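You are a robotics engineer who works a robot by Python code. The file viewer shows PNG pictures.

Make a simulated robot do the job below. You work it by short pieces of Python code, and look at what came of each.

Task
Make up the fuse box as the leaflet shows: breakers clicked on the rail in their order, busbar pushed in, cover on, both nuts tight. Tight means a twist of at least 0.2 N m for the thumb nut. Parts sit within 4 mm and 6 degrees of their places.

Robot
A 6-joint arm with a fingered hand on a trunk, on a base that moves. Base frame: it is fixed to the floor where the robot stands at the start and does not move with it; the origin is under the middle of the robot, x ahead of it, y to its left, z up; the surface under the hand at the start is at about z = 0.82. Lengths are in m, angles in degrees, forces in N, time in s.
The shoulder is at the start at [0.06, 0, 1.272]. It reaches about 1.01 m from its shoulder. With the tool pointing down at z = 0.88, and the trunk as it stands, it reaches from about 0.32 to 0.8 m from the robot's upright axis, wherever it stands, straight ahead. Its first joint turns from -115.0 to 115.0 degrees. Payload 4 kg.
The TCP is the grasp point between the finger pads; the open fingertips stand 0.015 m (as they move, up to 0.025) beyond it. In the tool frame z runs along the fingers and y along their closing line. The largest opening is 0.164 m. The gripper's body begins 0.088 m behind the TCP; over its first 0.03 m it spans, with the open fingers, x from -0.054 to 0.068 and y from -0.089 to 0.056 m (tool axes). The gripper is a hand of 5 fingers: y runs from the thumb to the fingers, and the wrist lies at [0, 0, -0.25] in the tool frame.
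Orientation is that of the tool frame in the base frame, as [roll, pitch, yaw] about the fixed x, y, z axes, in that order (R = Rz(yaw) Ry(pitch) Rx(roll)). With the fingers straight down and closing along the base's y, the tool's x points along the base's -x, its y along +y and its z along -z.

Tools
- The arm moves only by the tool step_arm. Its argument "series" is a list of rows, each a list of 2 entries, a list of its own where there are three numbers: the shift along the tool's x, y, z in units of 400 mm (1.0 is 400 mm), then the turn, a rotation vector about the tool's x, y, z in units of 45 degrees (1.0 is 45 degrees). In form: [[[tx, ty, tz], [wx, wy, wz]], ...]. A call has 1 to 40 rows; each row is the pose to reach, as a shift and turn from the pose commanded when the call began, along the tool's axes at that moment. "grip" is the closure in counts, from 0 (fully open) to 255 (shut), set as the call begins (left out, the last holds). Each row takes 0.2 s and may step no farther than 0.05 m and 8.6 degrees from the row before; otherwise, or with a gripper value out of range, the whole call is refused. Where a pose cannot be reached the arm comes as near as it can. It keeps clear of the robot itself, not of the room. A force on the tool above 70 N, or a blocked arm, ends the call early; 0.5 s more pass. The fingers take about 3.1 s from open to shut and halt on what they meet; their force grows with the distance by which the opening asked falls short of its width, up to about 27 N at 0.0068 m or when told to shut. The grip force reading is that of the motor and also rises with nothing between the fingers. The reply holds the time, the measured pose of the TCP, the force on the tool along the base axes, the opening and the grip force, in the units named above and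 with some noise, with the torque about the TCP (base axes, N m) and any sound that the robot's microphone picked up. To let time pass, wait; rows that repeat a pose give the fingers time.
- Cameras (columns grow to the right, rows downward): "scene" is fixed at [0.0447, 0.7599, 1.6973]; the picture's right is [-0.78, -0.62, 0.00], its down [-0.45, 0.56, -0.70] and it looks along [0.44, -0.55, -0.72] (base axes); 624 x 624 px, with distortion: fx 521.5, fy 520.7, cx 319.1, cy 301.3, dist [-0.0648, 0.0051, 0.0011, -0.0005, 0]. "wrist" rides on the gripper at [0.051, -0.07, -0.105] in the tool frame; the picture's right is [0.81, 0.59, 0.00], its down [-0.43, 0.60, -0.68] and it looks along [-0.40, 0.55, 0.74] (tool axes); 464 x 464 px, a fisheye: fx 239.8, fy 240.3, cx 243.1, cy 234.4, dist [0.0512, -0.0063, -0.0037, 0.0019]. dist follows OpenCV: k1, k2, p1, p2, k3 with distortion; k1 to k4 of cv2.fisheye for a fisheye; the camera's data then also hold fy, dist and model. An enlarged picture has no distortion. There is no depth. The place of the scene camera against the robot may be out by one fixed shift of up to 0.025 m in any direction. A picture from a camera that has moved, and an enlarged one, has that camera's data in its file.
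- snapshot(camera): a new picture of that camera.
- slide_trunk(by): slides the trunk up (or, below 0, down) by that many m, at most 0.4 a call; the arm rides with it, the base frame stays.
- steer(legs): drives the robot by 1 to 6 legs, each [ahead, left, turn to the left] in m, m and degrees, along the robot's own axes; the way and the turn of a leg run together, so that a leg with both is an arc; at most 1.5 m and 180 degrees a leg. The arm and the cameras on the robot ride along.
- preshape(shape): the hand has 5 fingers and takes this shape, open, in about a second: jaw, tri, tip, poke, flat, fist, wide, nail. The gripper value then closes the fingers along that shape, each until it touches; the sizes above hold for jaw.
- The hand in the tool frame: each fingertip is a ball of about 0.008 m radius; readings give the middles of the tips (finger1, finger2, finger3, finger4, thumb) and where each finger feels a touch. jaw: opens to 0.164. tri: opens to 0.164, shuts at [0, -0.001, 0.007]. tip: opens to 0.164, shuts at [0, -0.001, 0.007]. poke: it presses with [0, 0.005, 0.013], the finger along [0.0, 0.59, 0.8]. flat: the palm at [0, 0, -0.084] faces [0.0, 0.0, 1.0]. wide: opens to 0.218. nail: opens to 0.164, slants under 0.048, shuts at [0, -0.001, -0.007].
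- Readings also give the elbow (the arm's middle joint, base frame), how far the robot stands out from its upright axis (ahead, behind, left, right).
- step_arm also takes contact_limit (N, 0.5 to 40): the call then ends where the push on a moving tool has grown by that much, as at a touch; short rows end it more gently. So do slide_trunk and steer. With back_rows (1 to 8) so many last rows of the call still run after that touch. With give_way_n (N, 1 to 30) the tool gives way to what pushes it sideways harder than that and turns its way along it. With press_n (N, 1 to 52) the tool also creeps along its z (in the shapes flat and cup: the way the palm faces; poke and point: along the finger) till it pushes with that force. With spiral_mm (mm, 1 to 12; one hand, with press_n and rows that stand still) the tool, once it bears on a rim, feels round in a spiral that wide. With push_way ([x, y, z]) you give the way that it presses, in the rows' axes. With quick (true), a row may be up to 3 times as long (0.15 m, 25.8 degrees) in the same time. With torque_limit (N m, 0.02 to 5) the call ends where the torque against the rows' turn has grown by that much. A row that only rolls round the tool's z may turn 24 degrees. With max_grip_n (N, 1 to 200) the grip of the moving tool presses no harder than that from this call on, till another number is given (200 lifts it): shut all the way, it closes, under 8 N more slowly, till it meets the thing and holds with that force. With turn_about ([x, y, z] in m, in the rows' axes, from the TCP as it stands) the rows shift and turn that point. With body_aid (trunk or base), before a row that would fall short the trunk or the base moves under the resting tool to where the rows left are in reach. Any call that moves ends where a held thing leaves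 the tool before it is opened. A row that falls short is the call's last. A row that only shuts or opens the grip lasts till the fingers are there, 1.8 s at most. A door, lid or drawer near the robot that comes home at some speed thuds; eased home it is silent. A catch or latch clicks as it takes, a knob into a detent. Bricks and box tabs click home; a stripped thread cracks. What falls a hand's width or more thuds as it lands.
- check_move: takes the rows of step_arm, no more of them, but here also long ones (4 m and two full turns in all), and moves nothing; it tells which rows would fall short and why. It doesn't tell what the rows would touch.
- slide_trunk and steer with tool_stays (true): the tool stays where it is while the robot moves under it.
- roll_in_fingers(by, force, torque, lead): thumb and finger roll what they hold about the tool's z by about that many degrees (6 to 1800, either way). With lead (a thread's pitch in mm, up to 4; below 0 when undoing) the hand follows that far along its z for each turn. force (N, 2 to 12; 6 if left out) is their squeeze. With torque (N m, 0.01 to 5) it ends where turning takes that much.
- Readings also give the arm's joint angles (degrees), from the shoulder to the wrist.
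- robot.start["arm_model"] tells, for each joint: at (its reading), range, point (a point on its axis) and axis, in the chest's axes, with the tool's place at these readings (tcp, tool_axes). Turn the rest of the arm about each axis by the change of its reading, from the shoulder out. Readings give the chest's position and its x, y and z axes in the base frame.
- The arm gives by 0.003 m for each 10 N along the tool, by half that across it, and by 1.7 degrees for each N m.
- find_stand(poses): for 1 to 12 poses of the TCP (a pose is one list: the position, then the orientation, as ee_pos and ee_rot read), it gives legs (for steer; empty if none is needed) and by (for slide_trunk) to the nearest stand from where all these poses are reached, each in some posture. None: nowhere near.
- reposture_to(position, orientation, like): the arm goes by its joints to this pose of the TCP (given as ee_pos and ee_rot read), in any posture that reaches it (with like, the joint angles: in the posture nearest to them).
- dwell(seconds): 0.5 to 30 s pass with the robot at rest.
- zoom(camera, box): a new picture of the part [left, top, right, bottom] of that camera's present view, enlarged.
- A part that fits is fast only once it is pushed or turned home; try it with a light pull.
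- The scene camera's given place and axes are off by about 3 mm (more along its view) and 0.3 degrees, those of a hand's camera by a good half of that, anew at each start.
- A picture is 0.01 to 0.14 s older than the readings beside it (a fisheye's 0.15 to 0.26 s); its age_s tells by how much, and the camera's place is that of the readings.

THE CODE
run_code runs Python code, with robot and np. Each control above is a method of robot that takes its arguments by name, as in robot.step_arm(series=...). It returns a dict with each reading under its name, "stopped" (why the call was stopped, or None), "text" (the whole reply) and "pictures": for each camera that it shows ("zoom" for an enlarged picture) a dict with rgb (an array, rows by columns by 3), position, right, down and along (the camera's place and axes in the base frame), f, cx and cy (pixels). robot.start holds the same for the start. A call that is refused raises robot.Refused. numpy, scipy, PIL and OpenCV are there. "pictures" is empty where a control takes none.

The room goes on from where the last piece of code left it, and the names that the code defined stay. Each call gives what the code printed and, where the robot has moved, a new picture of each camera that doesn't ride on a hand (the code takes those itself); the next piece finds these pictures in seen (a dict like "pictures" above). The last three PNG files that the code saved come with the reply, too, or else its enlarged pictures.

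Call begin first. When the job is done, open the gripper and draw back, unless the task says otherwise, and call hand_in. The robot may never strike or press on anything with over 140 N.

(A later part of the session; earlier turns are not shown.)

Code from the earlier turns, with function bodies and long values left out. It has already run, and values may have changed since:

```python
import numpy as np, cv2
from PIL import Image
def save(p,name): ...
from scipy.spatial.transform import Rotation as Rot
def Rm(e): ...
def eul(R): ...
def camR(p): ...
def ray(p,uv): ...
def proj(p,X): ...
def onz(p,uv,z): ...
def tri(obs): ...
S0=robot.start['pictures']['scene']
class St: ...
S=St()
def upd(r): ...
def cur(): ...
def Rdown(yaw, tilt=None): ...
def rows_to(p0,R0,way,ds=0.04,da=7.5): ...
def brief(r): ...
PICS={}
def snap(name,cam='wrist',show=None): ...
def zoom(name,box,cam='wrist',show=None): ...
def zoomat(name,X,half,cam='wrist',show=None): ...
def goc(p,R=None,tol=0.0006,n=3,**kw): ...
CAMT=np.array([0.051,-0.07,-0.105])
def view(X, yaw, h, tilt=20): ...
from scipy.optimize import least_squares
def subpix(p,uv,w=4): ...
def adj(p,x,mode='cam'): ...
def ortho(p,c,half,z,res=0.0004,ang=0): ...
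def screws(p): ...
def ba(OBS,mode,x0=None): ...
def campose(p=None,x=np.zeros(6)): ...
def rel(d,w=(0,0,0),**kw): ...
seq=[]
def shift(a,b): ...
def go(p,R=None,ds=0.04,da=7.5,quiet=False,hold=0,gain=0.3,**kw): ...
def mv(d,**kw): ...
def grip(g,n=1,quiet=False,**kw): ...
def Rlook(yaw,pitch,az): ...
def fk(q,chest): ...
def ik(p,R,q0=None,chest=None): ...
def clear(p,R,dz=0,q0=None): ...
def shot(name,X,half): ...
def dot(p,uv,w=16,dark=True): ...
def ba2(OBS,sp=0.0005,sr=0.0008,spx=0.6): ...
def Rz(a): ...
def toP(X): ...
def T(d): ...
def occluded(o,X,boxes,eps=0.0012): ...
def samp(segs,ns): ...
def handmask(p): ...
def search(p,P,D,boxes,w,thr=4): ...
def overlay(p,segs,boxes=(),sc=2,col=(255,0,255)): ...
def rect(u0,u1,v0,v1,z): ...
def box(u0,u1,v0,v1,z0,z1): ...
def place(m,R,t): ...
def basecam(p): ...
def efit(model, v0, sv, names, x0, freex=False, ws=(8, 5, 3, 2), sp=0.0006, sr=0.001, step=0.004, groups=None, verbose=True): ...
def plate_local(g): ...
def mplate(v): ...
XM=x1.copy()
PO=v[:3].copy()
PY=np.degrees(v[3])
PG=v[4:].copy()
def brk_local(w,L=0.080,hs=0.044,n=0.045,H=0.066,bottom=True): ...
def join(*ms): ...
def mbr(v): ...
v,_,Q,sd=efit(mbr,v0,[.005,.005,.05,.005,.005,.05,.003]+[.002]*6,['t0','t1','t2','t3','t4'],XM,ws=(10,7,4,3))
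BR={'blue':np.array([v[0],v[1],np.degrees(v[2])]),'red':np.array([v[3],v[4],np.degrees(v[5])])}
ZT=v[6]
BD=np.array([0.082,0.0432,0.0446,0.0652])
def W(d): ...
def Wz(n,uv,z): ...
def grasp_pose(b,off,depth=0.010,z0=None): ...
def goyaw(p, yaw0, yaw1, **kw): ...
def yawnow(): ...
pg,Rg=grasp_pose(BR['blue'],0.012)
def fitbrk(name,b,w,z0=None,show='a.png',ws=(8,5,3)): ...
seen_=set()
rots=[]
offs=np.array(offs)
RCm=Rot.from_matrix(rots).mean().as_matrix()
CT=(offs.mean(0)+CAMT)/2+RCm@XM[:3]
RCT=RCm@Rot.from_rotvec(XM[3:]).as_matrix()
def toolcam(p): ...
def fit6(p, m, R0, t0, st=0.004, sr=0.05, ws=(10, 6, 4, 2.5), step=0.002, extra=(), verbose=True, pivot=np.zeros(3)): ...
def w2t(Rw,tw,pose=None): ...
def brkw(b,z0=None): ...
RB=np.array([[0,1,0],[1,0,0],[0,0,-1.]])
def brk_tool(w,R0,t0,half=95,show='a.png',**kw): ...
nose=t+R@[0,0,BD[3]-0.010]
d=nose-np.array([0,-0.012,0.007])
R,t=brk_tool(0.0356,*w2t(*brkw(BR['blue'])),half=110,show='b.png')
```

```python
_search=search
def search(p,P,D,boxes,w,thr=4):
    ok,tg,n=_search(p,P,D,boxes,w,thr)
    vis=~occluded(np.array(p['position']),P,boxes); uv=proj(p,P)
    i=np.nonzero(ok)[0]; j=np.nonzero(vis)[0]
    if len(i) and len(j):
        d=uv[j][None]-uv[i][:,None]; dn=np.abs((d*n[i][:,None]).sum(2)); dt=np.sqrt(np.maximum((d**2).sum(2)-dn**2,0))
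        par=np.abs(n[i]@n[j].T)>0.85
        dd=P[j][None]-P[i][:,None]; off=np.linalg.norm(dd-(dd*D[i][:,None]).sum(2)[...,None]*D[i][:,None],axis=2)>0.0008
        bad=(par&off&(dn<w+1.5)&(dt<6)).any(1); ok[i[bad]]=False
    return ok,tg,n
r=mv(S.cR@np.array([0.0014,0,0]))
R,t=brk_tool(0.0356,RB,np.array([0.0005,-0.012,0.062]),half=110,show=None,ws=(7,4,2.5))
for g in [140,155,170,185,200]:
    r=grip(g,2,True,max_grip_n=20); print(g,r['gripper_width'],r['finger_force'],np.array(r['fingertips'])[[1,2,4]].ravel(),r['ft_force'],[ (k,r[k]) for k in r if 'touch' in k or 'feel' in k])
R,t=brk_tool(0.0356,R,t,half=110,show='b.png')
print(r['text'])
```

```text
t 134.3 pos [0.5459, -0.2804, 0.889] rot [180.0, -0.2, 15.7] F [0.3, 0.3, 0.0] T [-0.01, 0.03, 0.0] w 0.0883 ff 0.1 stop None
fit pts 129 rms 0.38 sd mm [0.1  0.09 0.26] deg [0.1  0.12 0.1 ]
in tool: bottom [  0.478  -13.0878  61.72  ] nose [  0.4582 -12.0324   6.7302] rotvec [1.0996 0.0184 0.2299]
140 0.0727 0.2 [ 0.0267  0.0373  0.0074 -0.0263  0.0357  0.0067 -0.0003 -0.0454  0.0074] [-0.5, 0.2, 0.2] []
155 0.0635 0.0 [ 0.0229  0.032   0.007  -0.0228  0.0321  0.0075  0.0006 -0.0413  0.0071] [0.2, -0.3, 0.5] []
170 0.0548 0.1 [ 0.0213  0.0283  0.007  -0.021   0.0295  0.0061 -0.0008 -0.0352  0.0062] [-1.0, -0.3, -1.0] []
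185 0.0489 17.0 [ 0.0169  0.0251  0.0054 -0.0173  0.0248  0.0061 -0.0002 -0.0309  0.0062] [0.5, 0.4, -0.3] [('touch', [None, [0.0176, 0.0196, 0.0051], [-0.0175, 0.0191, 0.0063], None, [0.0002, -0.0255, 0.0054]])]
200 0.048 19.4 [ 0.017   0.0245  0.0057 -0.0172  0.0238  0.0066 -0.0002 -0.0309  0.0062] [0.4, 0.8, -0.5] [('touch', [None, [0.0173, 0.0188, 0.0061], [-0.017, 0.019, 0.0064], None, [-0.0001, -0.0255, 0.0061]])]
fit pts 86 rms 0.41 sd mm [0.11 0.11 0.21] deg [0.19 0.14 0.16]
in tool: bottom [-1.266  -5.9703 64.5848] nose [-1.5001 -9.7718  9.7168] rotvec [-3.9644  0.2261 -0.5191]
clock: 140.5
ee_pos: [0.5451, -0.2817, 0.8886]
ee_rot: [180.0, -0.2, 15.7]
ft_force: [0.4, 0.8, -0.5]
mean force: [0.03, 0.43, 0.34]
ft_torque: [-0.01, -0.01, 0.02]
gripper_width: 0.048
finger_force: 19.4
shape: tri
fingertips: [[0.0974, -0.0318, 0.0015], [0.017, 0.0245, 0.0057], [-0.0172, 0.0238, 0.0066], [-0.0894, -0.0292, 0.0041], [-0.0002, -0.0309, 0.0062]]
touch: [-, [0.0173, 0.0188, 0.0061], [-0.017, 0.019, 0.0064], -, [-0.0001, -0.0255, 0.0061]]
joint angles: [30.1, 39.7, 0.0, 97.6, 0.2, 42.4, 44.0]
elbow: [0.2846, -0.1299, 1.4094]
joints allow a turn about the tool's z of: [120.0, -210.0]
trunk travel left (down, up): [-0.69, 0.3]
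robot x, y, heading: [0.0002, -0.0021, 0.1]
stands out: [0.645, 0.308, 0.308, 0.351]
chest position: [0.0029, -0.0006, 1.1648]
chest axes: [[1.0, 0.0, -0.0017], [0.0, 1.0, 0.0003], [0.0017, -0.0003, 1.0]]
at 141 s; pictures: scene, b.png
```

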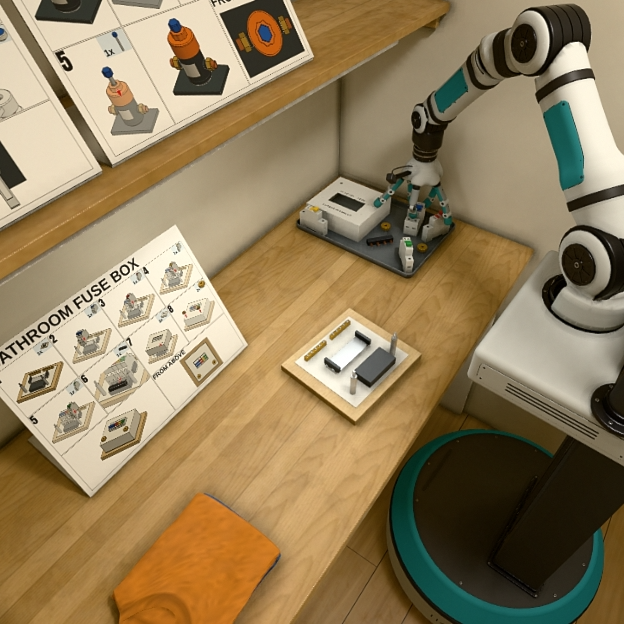

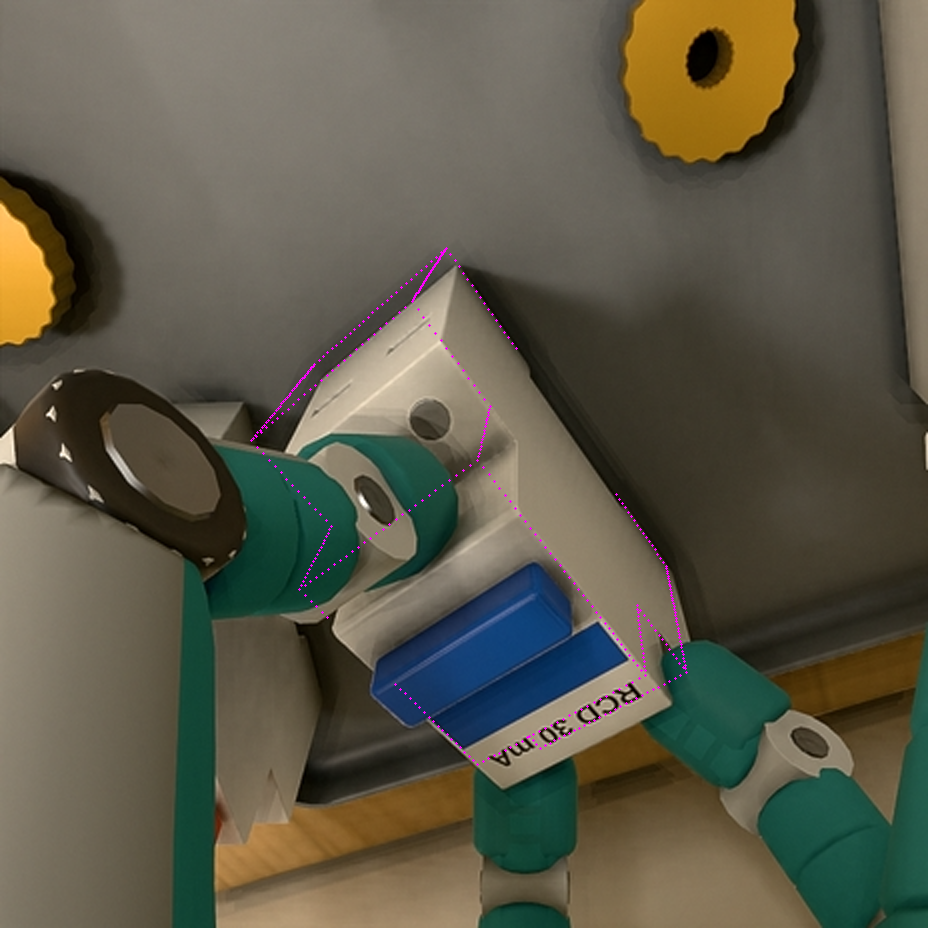

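```python
r=mv([0,0,0.02],ds=0.008); print(r['fingertips'],r.get('touch'))
r=mv([0,0,0.065],ds=0.02); print(r['fingertips'],r.get('touch'))
r=upd(robot.dwell(seconds=1)); print(r['text'])
R,t=brk_tool(0.0356,RB,np.array([0,-0.003,0.062]),half=110,show='b.png')
```

```text
t 141.7 pos [0.545, -0.2798, 0.908] rot [180.0, -0.2, 15.7] F [0.3, -0.6, -1.7] T [0.01, -0.03, 0.01] w 0.048 ff 20.0 stop None
[[0.0974, -0.0318, 0.0015], [0.017, 0.0245, 0.0057], [-0.0172, 0.0238, 0.0066], [-0.0894, -0.0292, 0.0041], [-0.0002, -0.0309, 0.0062]] [None, [0.017, 0.019, 0.0058], [-0.0165, 0.0185, 0.0054], None, [-0.0011, -0.0261, 0.006]]
t 143.4 pos [0.5444, -0.2816, 0.9747] rot [180.0, -0.2, 15.7] F [-0.1, 0.7, -3.0] T [0.01, -0.01, -0.03] w 0.048 ff 19.7 stop None
[[0.0974, -0.0318, 0.0015], [0.017, 0.0245, 0.0057], [-0.0172, 0.0238, 0.0066], [-0.0894, -0.0292, 0.0041], [-0.0002, -0.0309, 0.0062]] [None, [0.0168, 0.0196, 0.0059], [-0.0173, 0.02, 0.0064], None, [0.0, -0.026, 0.0065]]
clock: 144.4
ee_pos: [0.5444, -0.2816, 0.9747]
ee_rot: [180.0, -0.2, 15.7]
ft_force: [0.1, -0.3, -2.6]
mean force: [-0.25, 0.35, -2.21]
ft_torque: [0.01, 0.0, -0.01]
gripper_width: 0.0486
finger_force: 20.4
shape: tri
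fingertips: [[0.0974, -0.0318, 0.0015], [0.017, 0.0245, 0.0057], [-0.0172, 0.0238, 0.0066], [-0.0894, -0.0292, 0.0041], [-0.0002, -0.0309, 0.0062]]
touch: [-, [0.0169, 0.0194, 0.0054], [-0.016, 0.0188, 0.0055], -, [0.0001, -0.0263, 0.0065]]
joint angles: [30.2, 31.1, 0.0, 97.2, 0.1, 51.4, 44.0]
elbow: [0.2455, -0.1097, 1.4458]
trunk travel left (down, up): [-0.69, 0.3]
robot x, y, heading: [0.0002, -0.0021, 0.1]
stands out: [0.644, 0.308, 0.308, 0.351]
chest position: [0.0027, -0.0005, 1.1648]
chest axes: [[1.0, 0.0, -0.0016], [0.0, 1.0, 0.0003], [0.0016, -0.0003, 1.0]]
fit pts 137 rms 0.26 sd mm [0.12 0.11 0.37] deg [0.13 0.11 0.09]
in tool: bottom [-0.7966 -3.727  62.2446] nose [-0.7284 -3.6307  7.2448] rotvec [ 0.1002 -0.0713  0.3422]
at 144 s; pictures: scene, b.png
```

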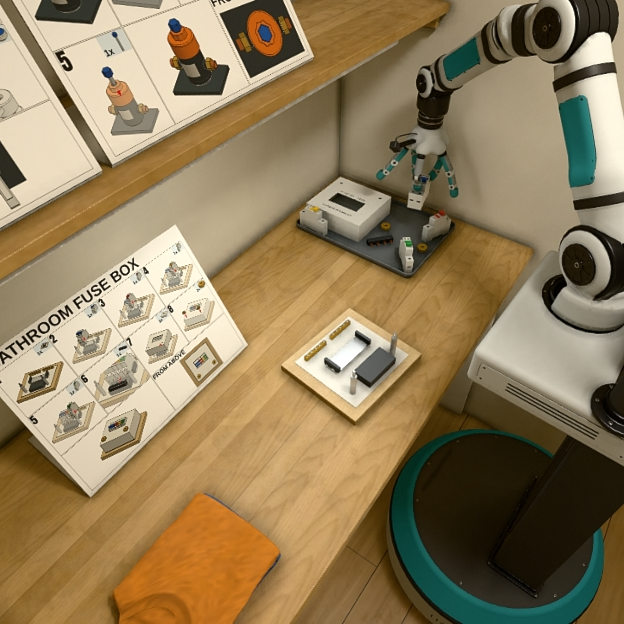

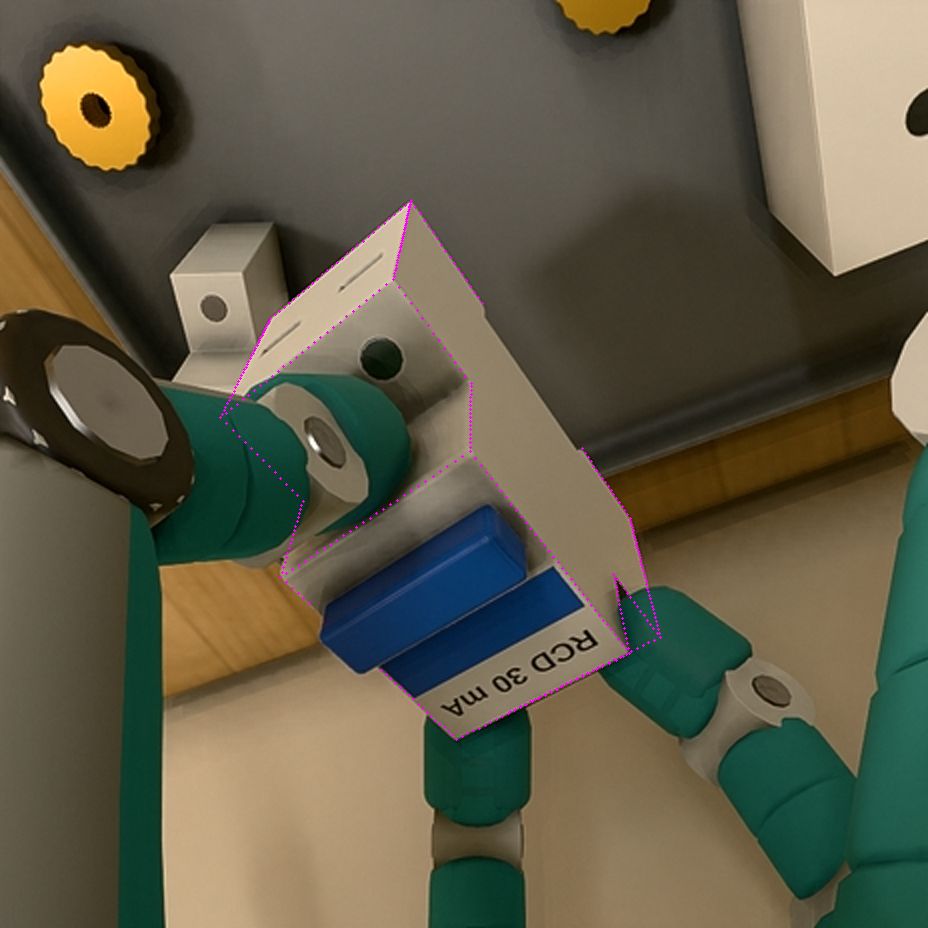

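```python
HB=(R,t); HW=0.0356
RP=Rz(PY)
def tool_for(Rw,tw,H):
    Re=Rw@H[0].T; return np.array(tw)-Re@H[1],Re
def P2W(l): return PO+RP@np.array(l)
PLACED=[]   # (w,R,t) in plate frame
def plate_model():
    return join(plate_local(PG),*[place(brk_local(w,*BD,bottom=False),R,t) for w,R,t in PLACED])
def plate_tool(held=None,center=(0.0,0.0,0.01),half=150,show='c.png',ws=(7,4,2.5),model=None,**kw):
    Rt,tt=w2t(RP,PO); c=proj(toolcam(PICS['w1']),tt+Rt@np.array(center))[0]; c=np.clip(c,half,464-half)
    p=toolcam(zoom('gp',[c[0]-half,c[1]-half,c[0]+half,c[1]+half])); m=model or plate_model()
    ex=[] if held is None else [(R_,c_,h_+0.002) for R_,c_,h_ in held[1]]
    R,t=fit6(p,m,Rt,tt,st=0.002,sr=0.004,ws=ws,extra=ex,step=0.003,pivot=np.array(center),**kw)
    if show:
        mm=place(m,R,t); mm=join(mm,held) if held else mm
        Image.fromarray(overlay(p,*mm)).save(show)
    return R,t
def rel_plate(H,Pt):
    Rr=Pt[0].T@H[0]; tr=Pt[0].T@(H[1]-Pt[1]); print('in plate frame: pos mm',tr*1000,'rotvec',np.degrees(Rot.from_matrix(Rr).as_rotvec())); return Rr,tr
go([0.49,-0.2,0.99],quiet=True)
pt,Rt=tool_for(RP,P2W([0.012,0.0275,0.032]),HB)
go([pt[0],pt[1],0.99],Rt,ds=0.03)
go(pt,Rt,contact_limit=4); upd(robot.dwell(seconds=0.5))
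HB=brk_tool(HW,*HB,half=110,show=None,ws=(5,3,2))
Pt=plate_tool(place(brk_local(HW,*BD),*HB)); rel_plate(HB,Pt)
```

```text
t 148.0 pos [0.4467, 0.0632, 0.9896] rot [179.6, 0.1, 58.1] F [-0.8, 0.4, 0.2] T [-0.01, 0.0, 0.01] w 0.0273 ff 19.9 stop stopped in row 11: the held thing left the tool; the commanded pose is now the measured one
t 156.4 pos [0.4158, 0.2299, 0.9359] rot [179.9, 0.2, 86.3] F [0.3, -0.2, 0.2] T [-0.03, -0.02, 0.0] w 0.0363 ff 0.1 stop None
fit pts 14 rms 0.34 sd mm [0.43 0.41 1.03] deg [0.43 0.5  0.43]
in tool: bottom [ 0.6791 -3.848  59.41  ] nose [-0.3877 -3.658   4.4207] rotvec [0.2012 1.1107 0.334 ]
fit pts 219 rms 0.19 sd mm [0.11 0.09 0.39] deg [0.18 0.18 0.09]
in plate frame: pos mm [11.3652 27.8927 34.4363] rotvec [ 1.0164  0.0504 -0.0161]
at 157 s; pictures: scene, c.png
```

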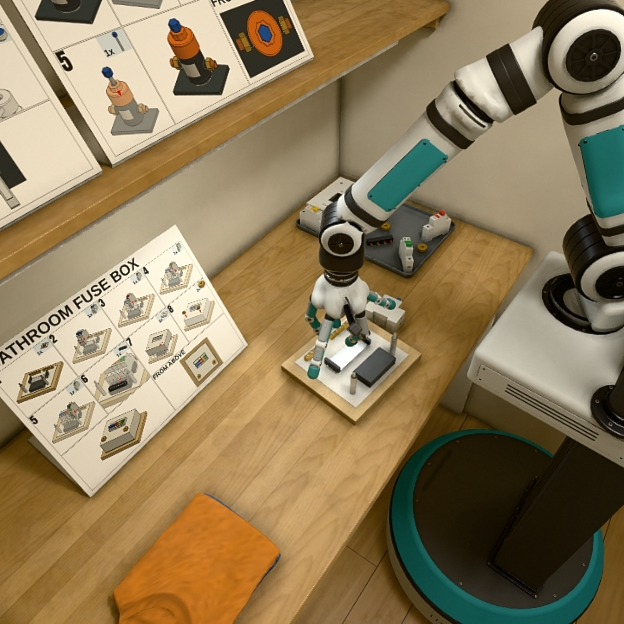

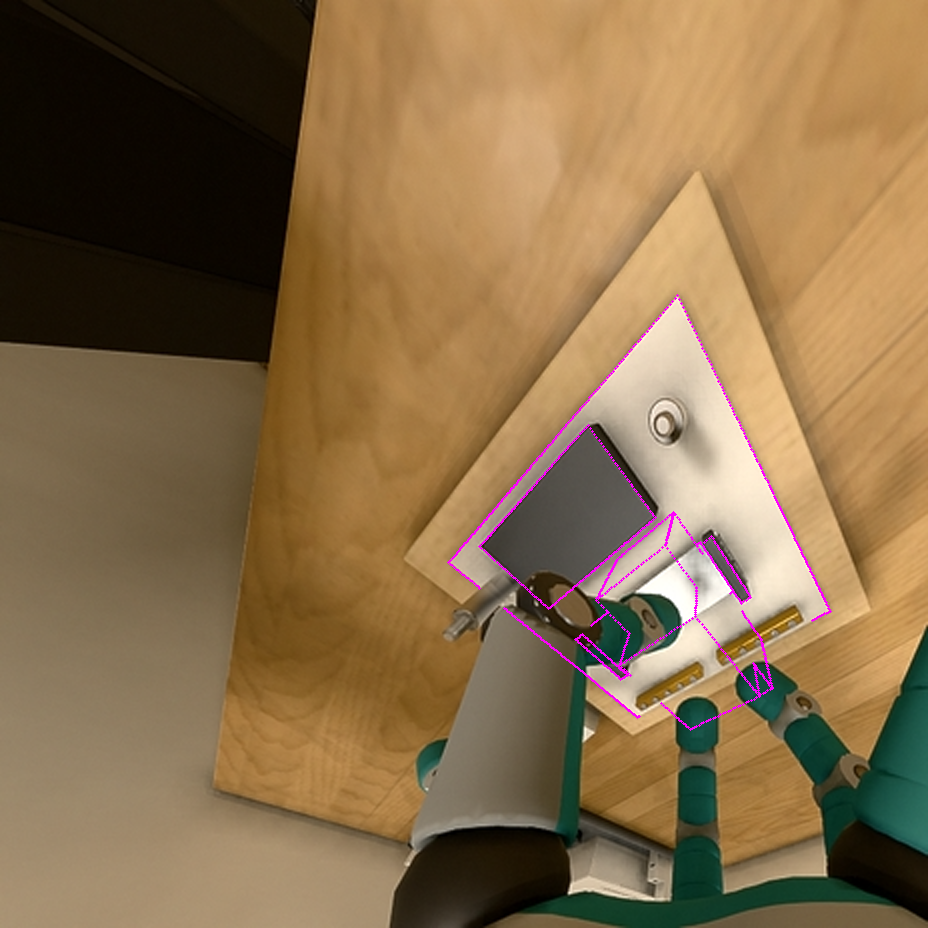

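```python
print(S.last['text'])
class Halt(Exception): pass
_go=go
def go(p,R=None,*a,**kw):
    r=_go0(p,R,*a,**kw)
    if r['stopped'] and 'left the tool' in str(r['stopped']): raise Halt(r['text'])
    return r
_go0=_go
mv([0,0,0.06]); grip(60,2)
go([0.44,0.06,0.99],Rdown(-94)); upd(robot.dwell(seconds=0.5))
zoom('sc',[340,270,440,370],'scene','a.png')
shot('d0',[0.43,0.04,0.84],85); save(PICS['d0'],'b.png')
```

```text
clock: 156.9
ee_pos: [0.4159, 0.2299, 0.936]
ee_rot: [179.9, 0.2, 86.3]
ft_force: [0.6, -0.1, 0.3]
mean force: [0.14, 0.02, -0.03]
ft_torque: [-0.01, 0.02, -0.02]
gripper_width: 0.0363
finger_force: 0.0
shape: tri
fingertips: [[0.113, -0.0355, -0.0109], [0.0147, 0.0208, 0.0076], [-0.0152, 0.021, 0.0061], [-0.1128, -0.0374, -0.0114], [-0.0007, -0.0257, 0.0056]]
joint angles: [-33.0, 18.4, 0.0, 124.7, -0.3, 36.8, 36.7]
elbow: [0.1821, 0.0801, 1.4863]
trunk travel left (down, up): [-0.692, 0.298]
robot x, y, heading: [0.0002, -0.0021, 0.1]
stands out: [0.478, 0.308, 0.359, 0.308]
chest position: [0.0017, 0.0016, 1.1636]
chest axes: [[1.0, 0.0, -0.0009], [0.0, 1.0, -0.0017], [0.0009, 0.0017, 1.0]]
t 157.8 pos [0.4159, 0.2331, 0.996] rot [179.8, 0.2, 86.3] F [0.1, 0.5, -0.9] T [-0.02, 0.04, -0.01] w 0.0363 ff 0.1 stop None
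t 160.1 pos [0.4157, 0.2332, 0.9955] rot [179.9, 0.2, 86.3] F [0.0, -0.5, -0.6] T [0.01, 0.03, 0.02] w 0.1247 ff 0.1 stop None
t 161.6 pos [0.4402, 0.0613, 0.9891] rot [-179.9, -0.4, 86.1] F [-0.6, -0.3, -0.4] T [-0.03, -0.01, -0.01] w 0.125 ff 0.0 stop None
at 162 s; pictures: scene, a.png, b.png
```

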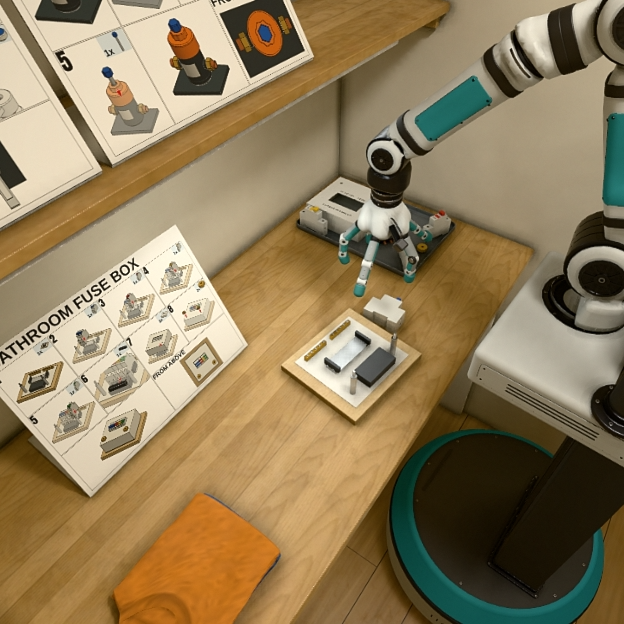

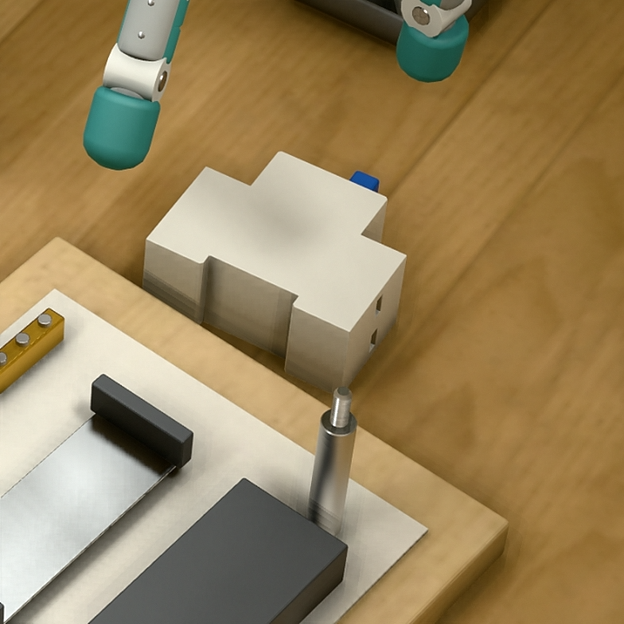

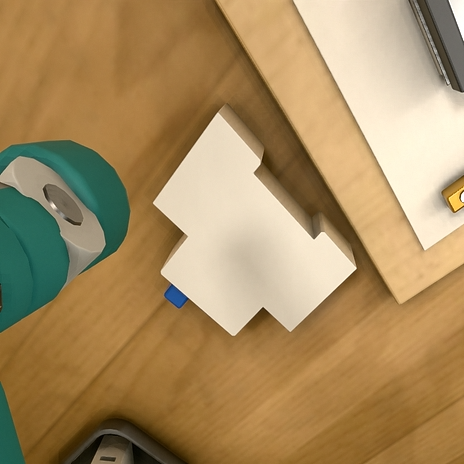

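```python
zs=0.822+0.0356
c=[Wz('d0',uv,zs) for uv in [(219,111),(357,267),(161,272),(232,336)]]; print(c)
u=(c[1]-c[0]); u/=np.linalg.norm(u); vv=np.array([0,0,1.]); Rl=np.c_[u,vv,np.cross(u,vv)]; tl=(c[0]+c[1])/2-[0,0,0.0178]
go([0.44,0.05,0.95],Rdown(-30)); upd(robot.dwell(seconds=0.5)); shot('d1',tl+[0,-0.03,0],75); shot('dp1',[0.40,0.16,0.85],90)
go([0.42,0.06,0.95],Rdown(-170)); upd(robot.dwell(seconds=0.5)); shot('d2',tl+[0,-0.03,0],75)
def mly(v): return place(brk_local(0.0356,*BD),Rz(np.degrees(v[3]))@Rl,v[:3])
v,_,Q,sd=efit(mly,np.r_[tl,0],[.005,.005,.005,.05],['d0','d1','d2'],XM,ws=(10,6,3))
LY=(Rz(np.degrees(v[3]))@Rl,v[:3]); print(LY,sd[:4]*1000)
Image.fromarray(overlay(Q['d1'],*mly(v))).save('a.png');Image.fromarray(overlay(Q['d2'],*mly(v))).save('b.png')
mp=lambda v: place(plate_local(PG),Rz(np.degrees(v[3])),v[:3])
v2,_,Q,sd=efit(mp,np.r_[PO,np.radians(PY)],[.005,.005,.002,.03],['dp1'],XM,ws=(8,5,3)); print(v2[:3]-PO,np.degrees(v2[3])-PY)
```

```text
[array([0.3757, 0.0793, 0.8576]), array([0.4568, 0.0864, 0.8576]), array([0.4003, 0.0156, 0.8576]), array([0.4438, 0.0185, 0.8576])]
t 164.3 pos [0.4401, 0.0506, 0.9497] rot [-179.7, 0.2, 150.4] F [0.5, 0.8, -0.3] T [0.02, -0.01, 0.02] w 0.125 ff 0.1 stop None
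t 169.0 pos [0.4192, 0.0593, 0.95] rot [-179.9, 0.0, 10.0] F [0.0, -0.3, -0.5] T [0.01, -0.01, 0.01] w 0.125 ff 0.0 stop None
pts 212 rms 0.42
(array([[ 0.996 ,  0.    ,  0.0899],
       [ 0.0899,  0.    , -0.996 ],
       [ 0.    ,  1.    ,  0.    ]]), array([0.4161, 0.0818, 0.8399])) [0.3753 0.3774 0.4048 1.5349]
pts 92 rms 0.2
[ 0.0002  0.0008 -0.0004] -0.034137313742522934
at 169 s; pictures: scene, a.png, b.png
```

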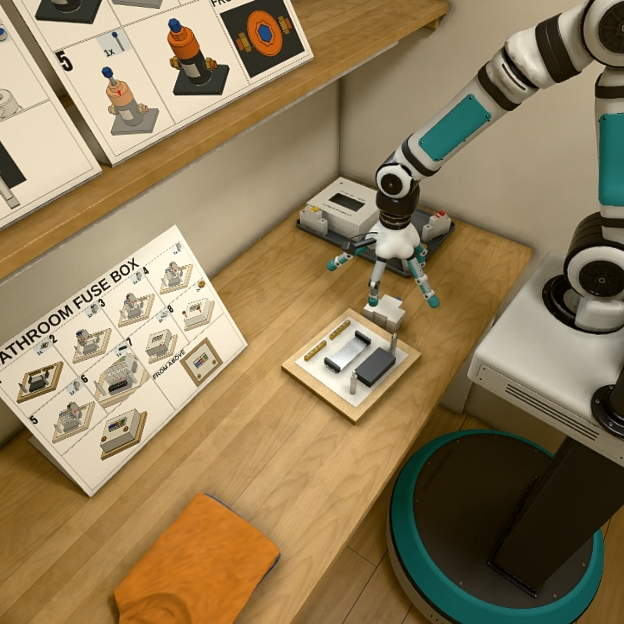

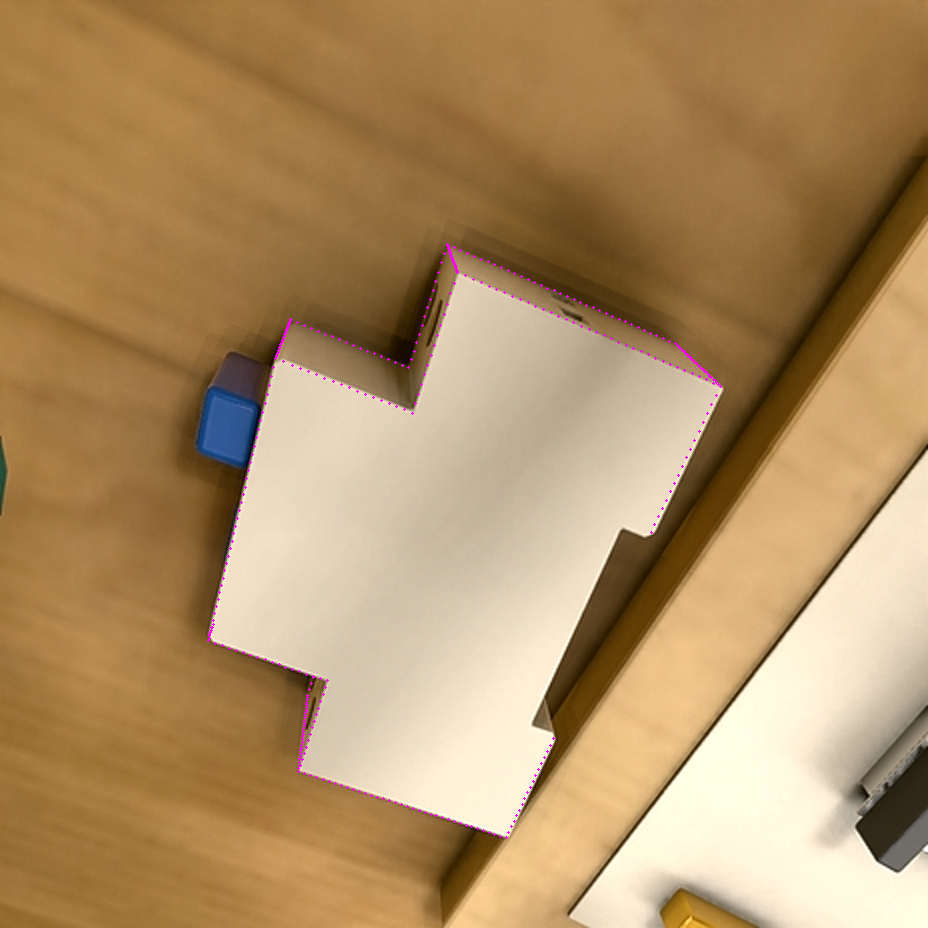

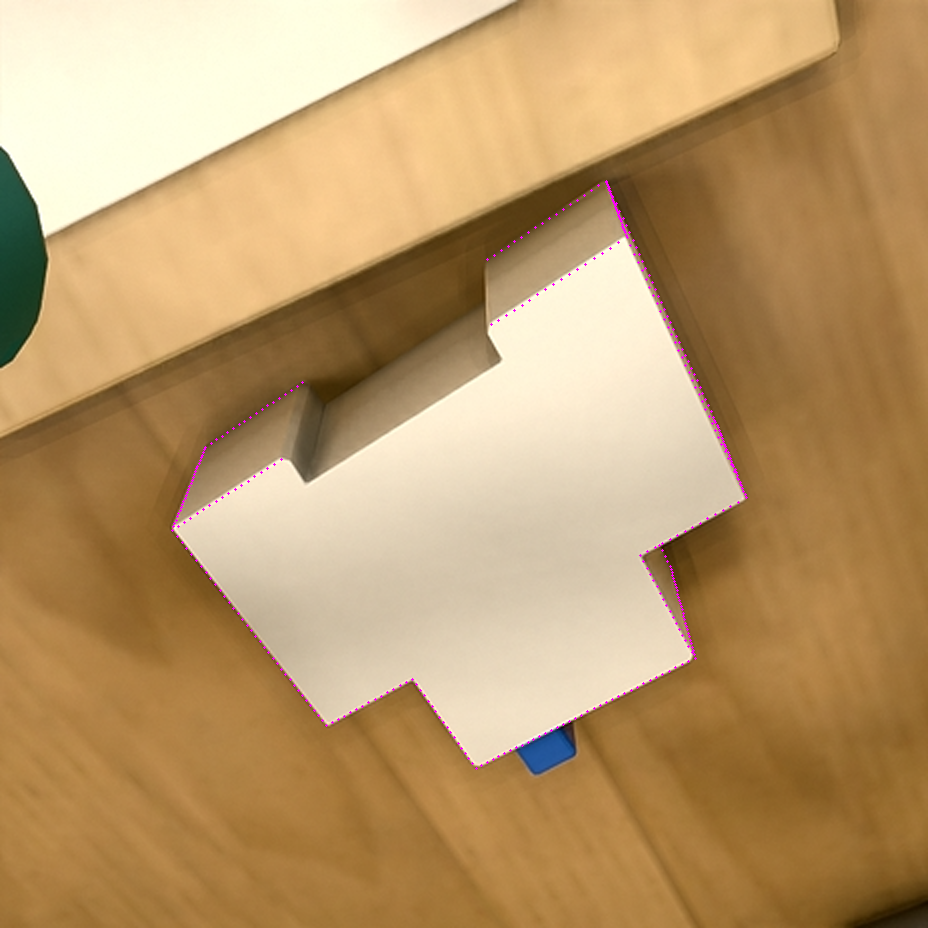

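```python
for uv in [(305,482),(501,359),(291,461),(490,334),(283,457),(489,325),(173,527),(626,238)]:
    X=onz(Q_['d2'] if 0 else adj(basecam(PICS['d2']),XM),(np.array(uv)+0.5)/2-0.5,LY[1][2]+0.0178); print(((X-LY[1])@LY[0]*1000).round(1))
for uv in [(203,388),(258,404),(246,467),(196,449)]:
    X=onz(adj(basecam(PICS['d1']),XM),(np.array(uv)+0.5)/2-0.5,LY[1][2]+0.0158); print('toggle',((X-LY[1])@LY[0]*1000).round(1))
go([0.42,0.03,0.96],Rdown(-103))
for sh in ['tip','tri']:
    upd(robot.preshape(shape=sh))
    for g,mg in [(255,5),(255,20)]:
        r=grip(g,6,True,max_grip_n=mg); print(sh,g,mg,r['gripper_width'],r['finger_force'],r['fingertips'],r.get('touch'))
    grip(120,2,True)
```

```text
[-17.5  17.8   5.1]
[18.3 17.8  5.2]
[-17.5  17.8   1.3]
[18.6 17.8  1.4]
[-18.2  17.8   0.2]
[19.1 17.8  0.2]
[-40.3  17.8   0. ]
[41.3 17.8  0.3]
toggle [-15.1  15.8  74.6]
toggle [-15.8  15.8  66. ]
toggle [-6.6 15.8 65.6]
toggle [-6.5 15.8 73.8]
t 171.6 pos [0.4181, 0.0298, 0.9596] rot [-179.8, -0.1, 77.3] F [-0.2, -0.3, -0.5] T [-0.01, -0.02, 0.01] w 0.125 ff 0.1 stop None
tip 255 5 0.0001 5.0 [[0.1101, -0.0355, -0.0088], [0.0057, 0.0041, 0.0101], [-0.0058, 0.0046, 0.0102], [-0.1097, -0.0357, -0.0083], [0.0001, -0.0076, 0.0061]] None
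tip 255 20 0.0001 19.4 [[0.0899, -0.0284, 0.0041], [0.0059, 0.0016, 0.0102], [-0.0049, 0.0017, 0.0096], [-0.0898, -0.0282, 0.0055], [-0.0003, -0.0058, 0.0065]] None
tri 255 5 0.0 5.3 [[0.1054, -0.034, -0.0053], [0.0059, 0.0053, 0.0115], [-0.0071, 0.0056, 0.0076], [-0.105, -0.0336, -0.0044], [-0.0002, -0.0057, 0.0067]] None
tri 255 20 0.0 20.3 [[0.0887, -0.0291, 0.0049], [0.005, 0.0033, 0.0098], [-0.0059, 0.0059, 0.0073], [-0.0893, -0.0278, 0.0049], [-0.0001, -0.0041, 0.0058]] None
at 192 s; pictures: scene
```

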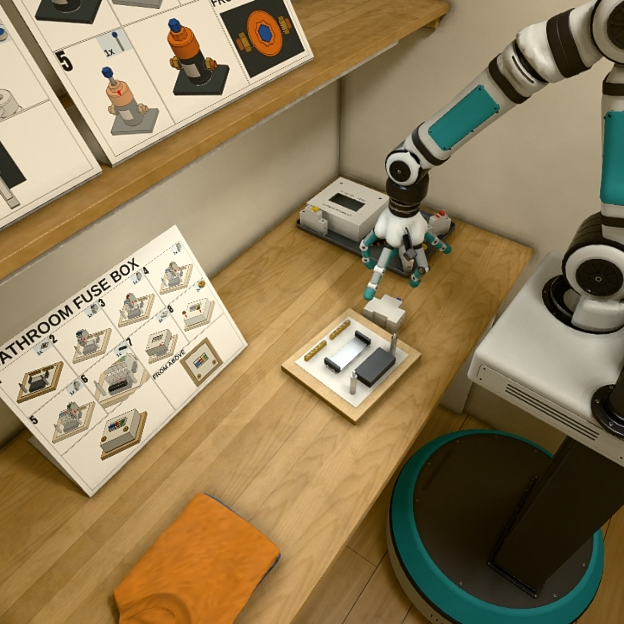

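```python
CH=17.5; CM=np.array([0.0086,-0.003,0.0065])
def chord_pose(mid,uyaw):
    R=Rdown(uyaw-90-CH); return np.array(mid)-R@CM,R
def fing(r): 
    print('  w',r['gripper_width'],'ff',r['finger_force'],'tips',(np.array(r['fingertips'])*1000).round(0).astype(int).tolist(),'touch',[None if t is None else (np.array(t)*1000).round(0).astype(int).tolist() for t in (r.get('touch') or [])],'F',r.get('mean force',r['ft_force']))
upd(robot.preshape(shape='tip'))
mid=LY[1]+LY[0]@np.array([0,0.002,0.056]); uy=np.degrees(np.arctan2(LY[0][1,0],LY[0][0,0]))
pg,Rg=chord_pose(mid,uy); print(pg,uy)
go(pg+[0,0,0.04],Rg,grip=162,max_grip_n=5); r=upd(robot.dwell(seconds=1)); fing(r)
H=brk_tool(0.0356,*w2t(*LY),half=110,show=None,sr=0.01)
d=H[1]+H[0]@np.array([0,0.002,0.056])-CM; print(d)
mv(S.cR@np.array([d[0],d[1],0])); r=mv([0,0,-d[2]],contact_limit=3)
H=brk_tool(0.0356,*w2t(*LY),half=110,show='a.png',sr=0.01)
d=H[1]+H[0]@np.array([0,0.002,0.056])-CM; print(d)
```

```text
[0.4222 0.017  0.8484] 5.1583317989132595
t 194.2 pos [0.4214, 0.016, 0.8883] rot [180.0, 0.4, 77.6] F [0.1, -0.2, -0.1] T [0.0, 0.0, 0.0] w 0.1322 ff 0.1 stop None
  w 0.0647 ff 2.2 tips [[112, -37, -11], [22, 30, 6], [-21, 30, 6], [-112, -36, -11], [0, -42, 6]] touch [] F [-0.26, 0.2, -0.21]
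fit pts 127 rms 0.27 sd mm [0.11 0.1  0.24] deg [0.19 0.32 0.12]
in tool: bottom [ 62.889  -19.3676  49.698 ] nose [10.465  -2.7354 50.0095] rotvec [ 13.8308  89.5554 -13.8207]
[0.0009 0.0006 0.0415]
t 196.2 pos [0.4231, 0.015, 0.8891] rot [179.9, 0.4, 77.6] F [-0.7, -0.4, -0.3] T [-0.06, 0.02, 0.03] w 0.0614 ff 0.1 stop None
t 198.3 pos [0.4229, 0.0152, 0.8456] rot [179.9, 0.4, 77.6] F [0.5, -0.4, 0.6] T [-0.03, 0.01, -0.01] w 0.0614 ff 0.0 stop None
fit pts 107 rms 0.34 sd mm [0.09 0.07 0.17] deg [0.13 0.25 0.09]
in tool: bottom [ 62.1989 -20.6929   5.8041] nose [ 9.7649 -4.108   6.5864] rotvec [ 14.026   90.0138 -13.5784]
[ 0.0002 -0.0008 -0.0019]
at 198 s; pictures: scene, a.png
```

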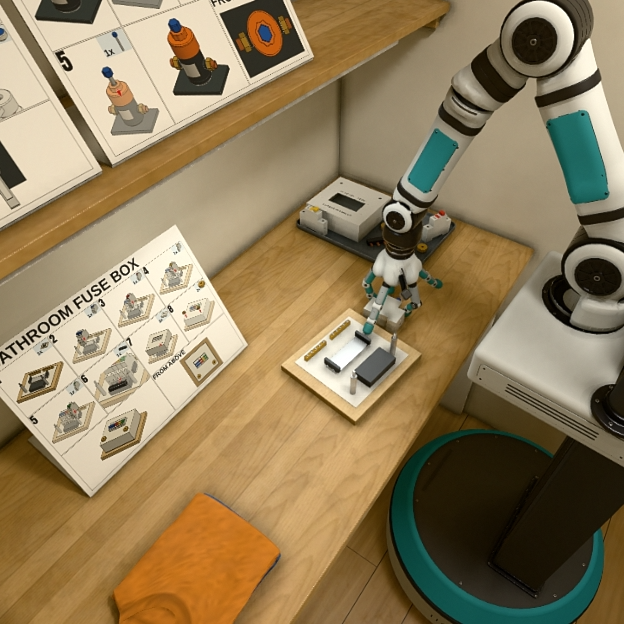

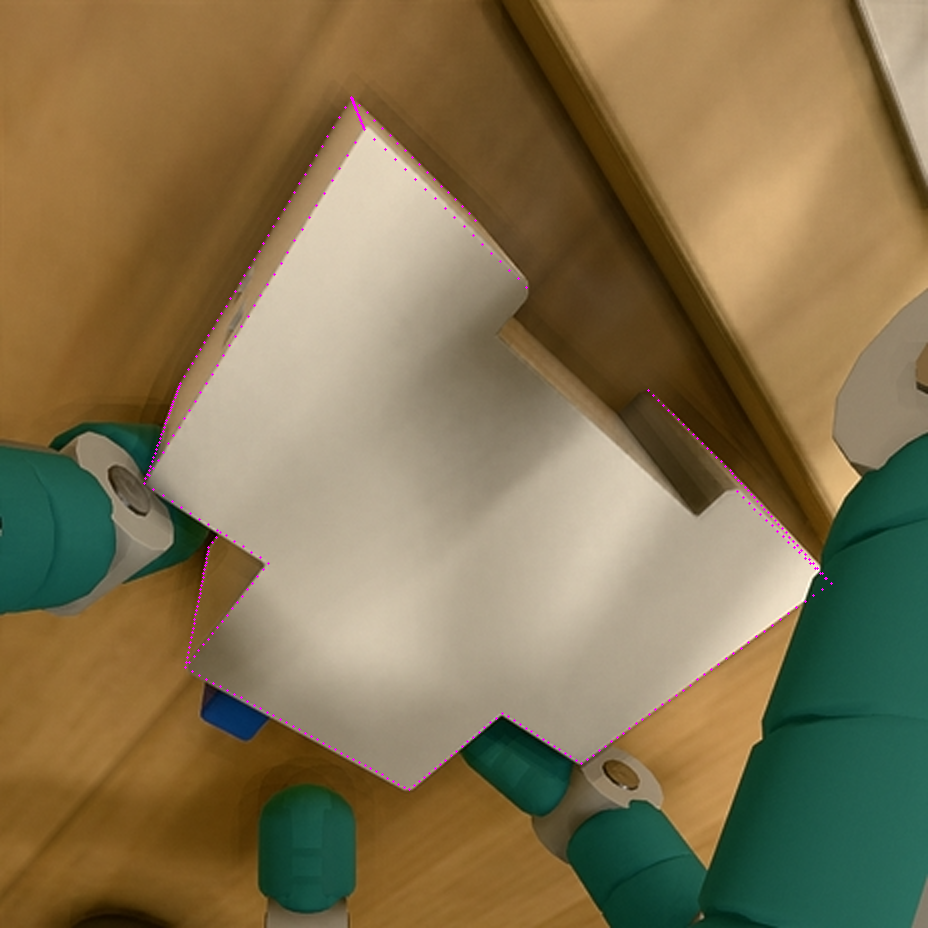

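```python
mv([0,-0.0008,0.003])
r=grip(255,5,True,max_grip_n=5); fing(r)
r=upd(robot.dwell(seconds=1.5)); fing(r)
H=brk_tool(0.0356,H[0],H[1]+[0,0,0.003],half=110,show='a.png')
```

```text
t 198.9 pos [0.4221, 0.0154, 0.8487] rot [179.9, 0.4, 77.6] F [-0.3, 0.2, -0.5] T [0.02, 0.03, -0.02] w 0.0614 ff 0.1 stop None
  w 0.0386 ff 0.0 tips [[113, -37, -11], [19, 25, 7], [-8, 11, 7], [-110, -35, -8], [0, -32, 7]] touch [] F [-0.03, -0.07, -0.07]
  w 0.0338 ff 3.2 tips [[100, -32, -1], [17, 25, 6], [-4, 5, 6], [-104, -32, -3], [1, -31, 6]] touch [None, [15, 18, 6], [2, 3, 6], None, [2, -26, 6]] F [-0.27, -0.19, -0.08]
fit pts 97 rms 0.38 sd mm [0.07 0.07 0.17] deg [0.15 0.21 0.09]
in tool: bottom [ 63.7434 -21.5042   9.243 ] nose [11.4036 -4.608   9.495 ] rotvec [ 14.195   89.4389 -13.9038]
at 203 s; pictures: scene, a.png
```

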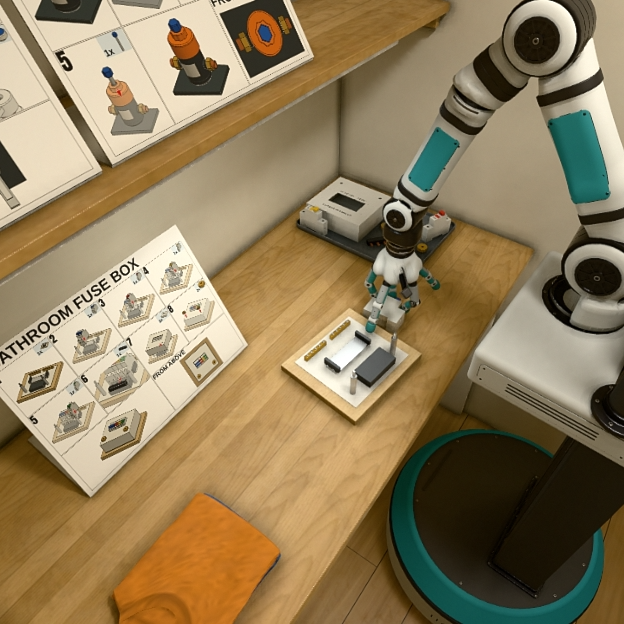

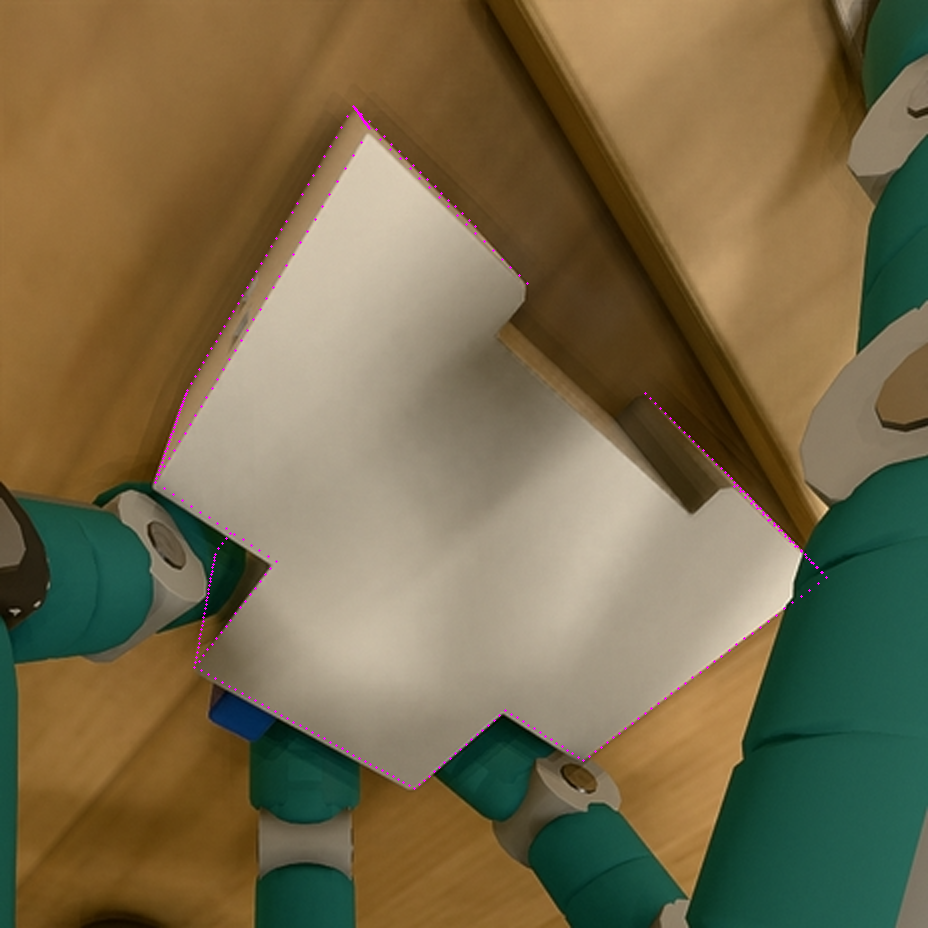

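```python
r=upd(robot.dwell(seconds=1)); fing(r)
r=mv([0,0,0.012],ds=0.003,hold=3); fing(r)
H=brk_tool(0.0356,*H,half=110,show='a.png',sr=0.1,ws=(14,10,6,4,2.5))
zoom('sc',[350,270,430,350],'scene','b.png')
```

```text
w 0.0339 ff 3.8 tips [[100, -32, -1], [17, 25, 6], [-4, 5, 6], [-100, -32, -2], [1, -31, 6]] touch [None, [14, 18, 6], [2, 3, 6], None, [2, -25, 6]] F [-0.39, -0.18, -0.47]
t 205.2 pos [0.4233, 0.0154, 0.8633] rot [179.8, 0.4, 77.6] F [-0.1, -0.7, -1.6] T [-0.06, -0.04, -0.02] w 0.0346 ff 4.8 stop None
  w 0.0346 ff 4.8 tips [[94, -31, 3], [17, 25, 6], [-4, 5, 6], [-94, -31, 3], [0, -29, 6]] touch [None, [15, 18, 6], [2, 4, 8], None, [2, -25, 7]] F [0.1, -0.02, -1.66]
fit pts 135 rms 0.42 sd mm [0.07 0.06 0.2 ] deg [0.17 0.33 0.1 ]
in tool: bottom [ 60.8274 -19.8084  22.4362] nose [ 9.6822 -4.007   9.8073] rotvec [ 12.0717  75.9985 -13.7706]
at 205 s; pictures: scene, a.png, b.png
```

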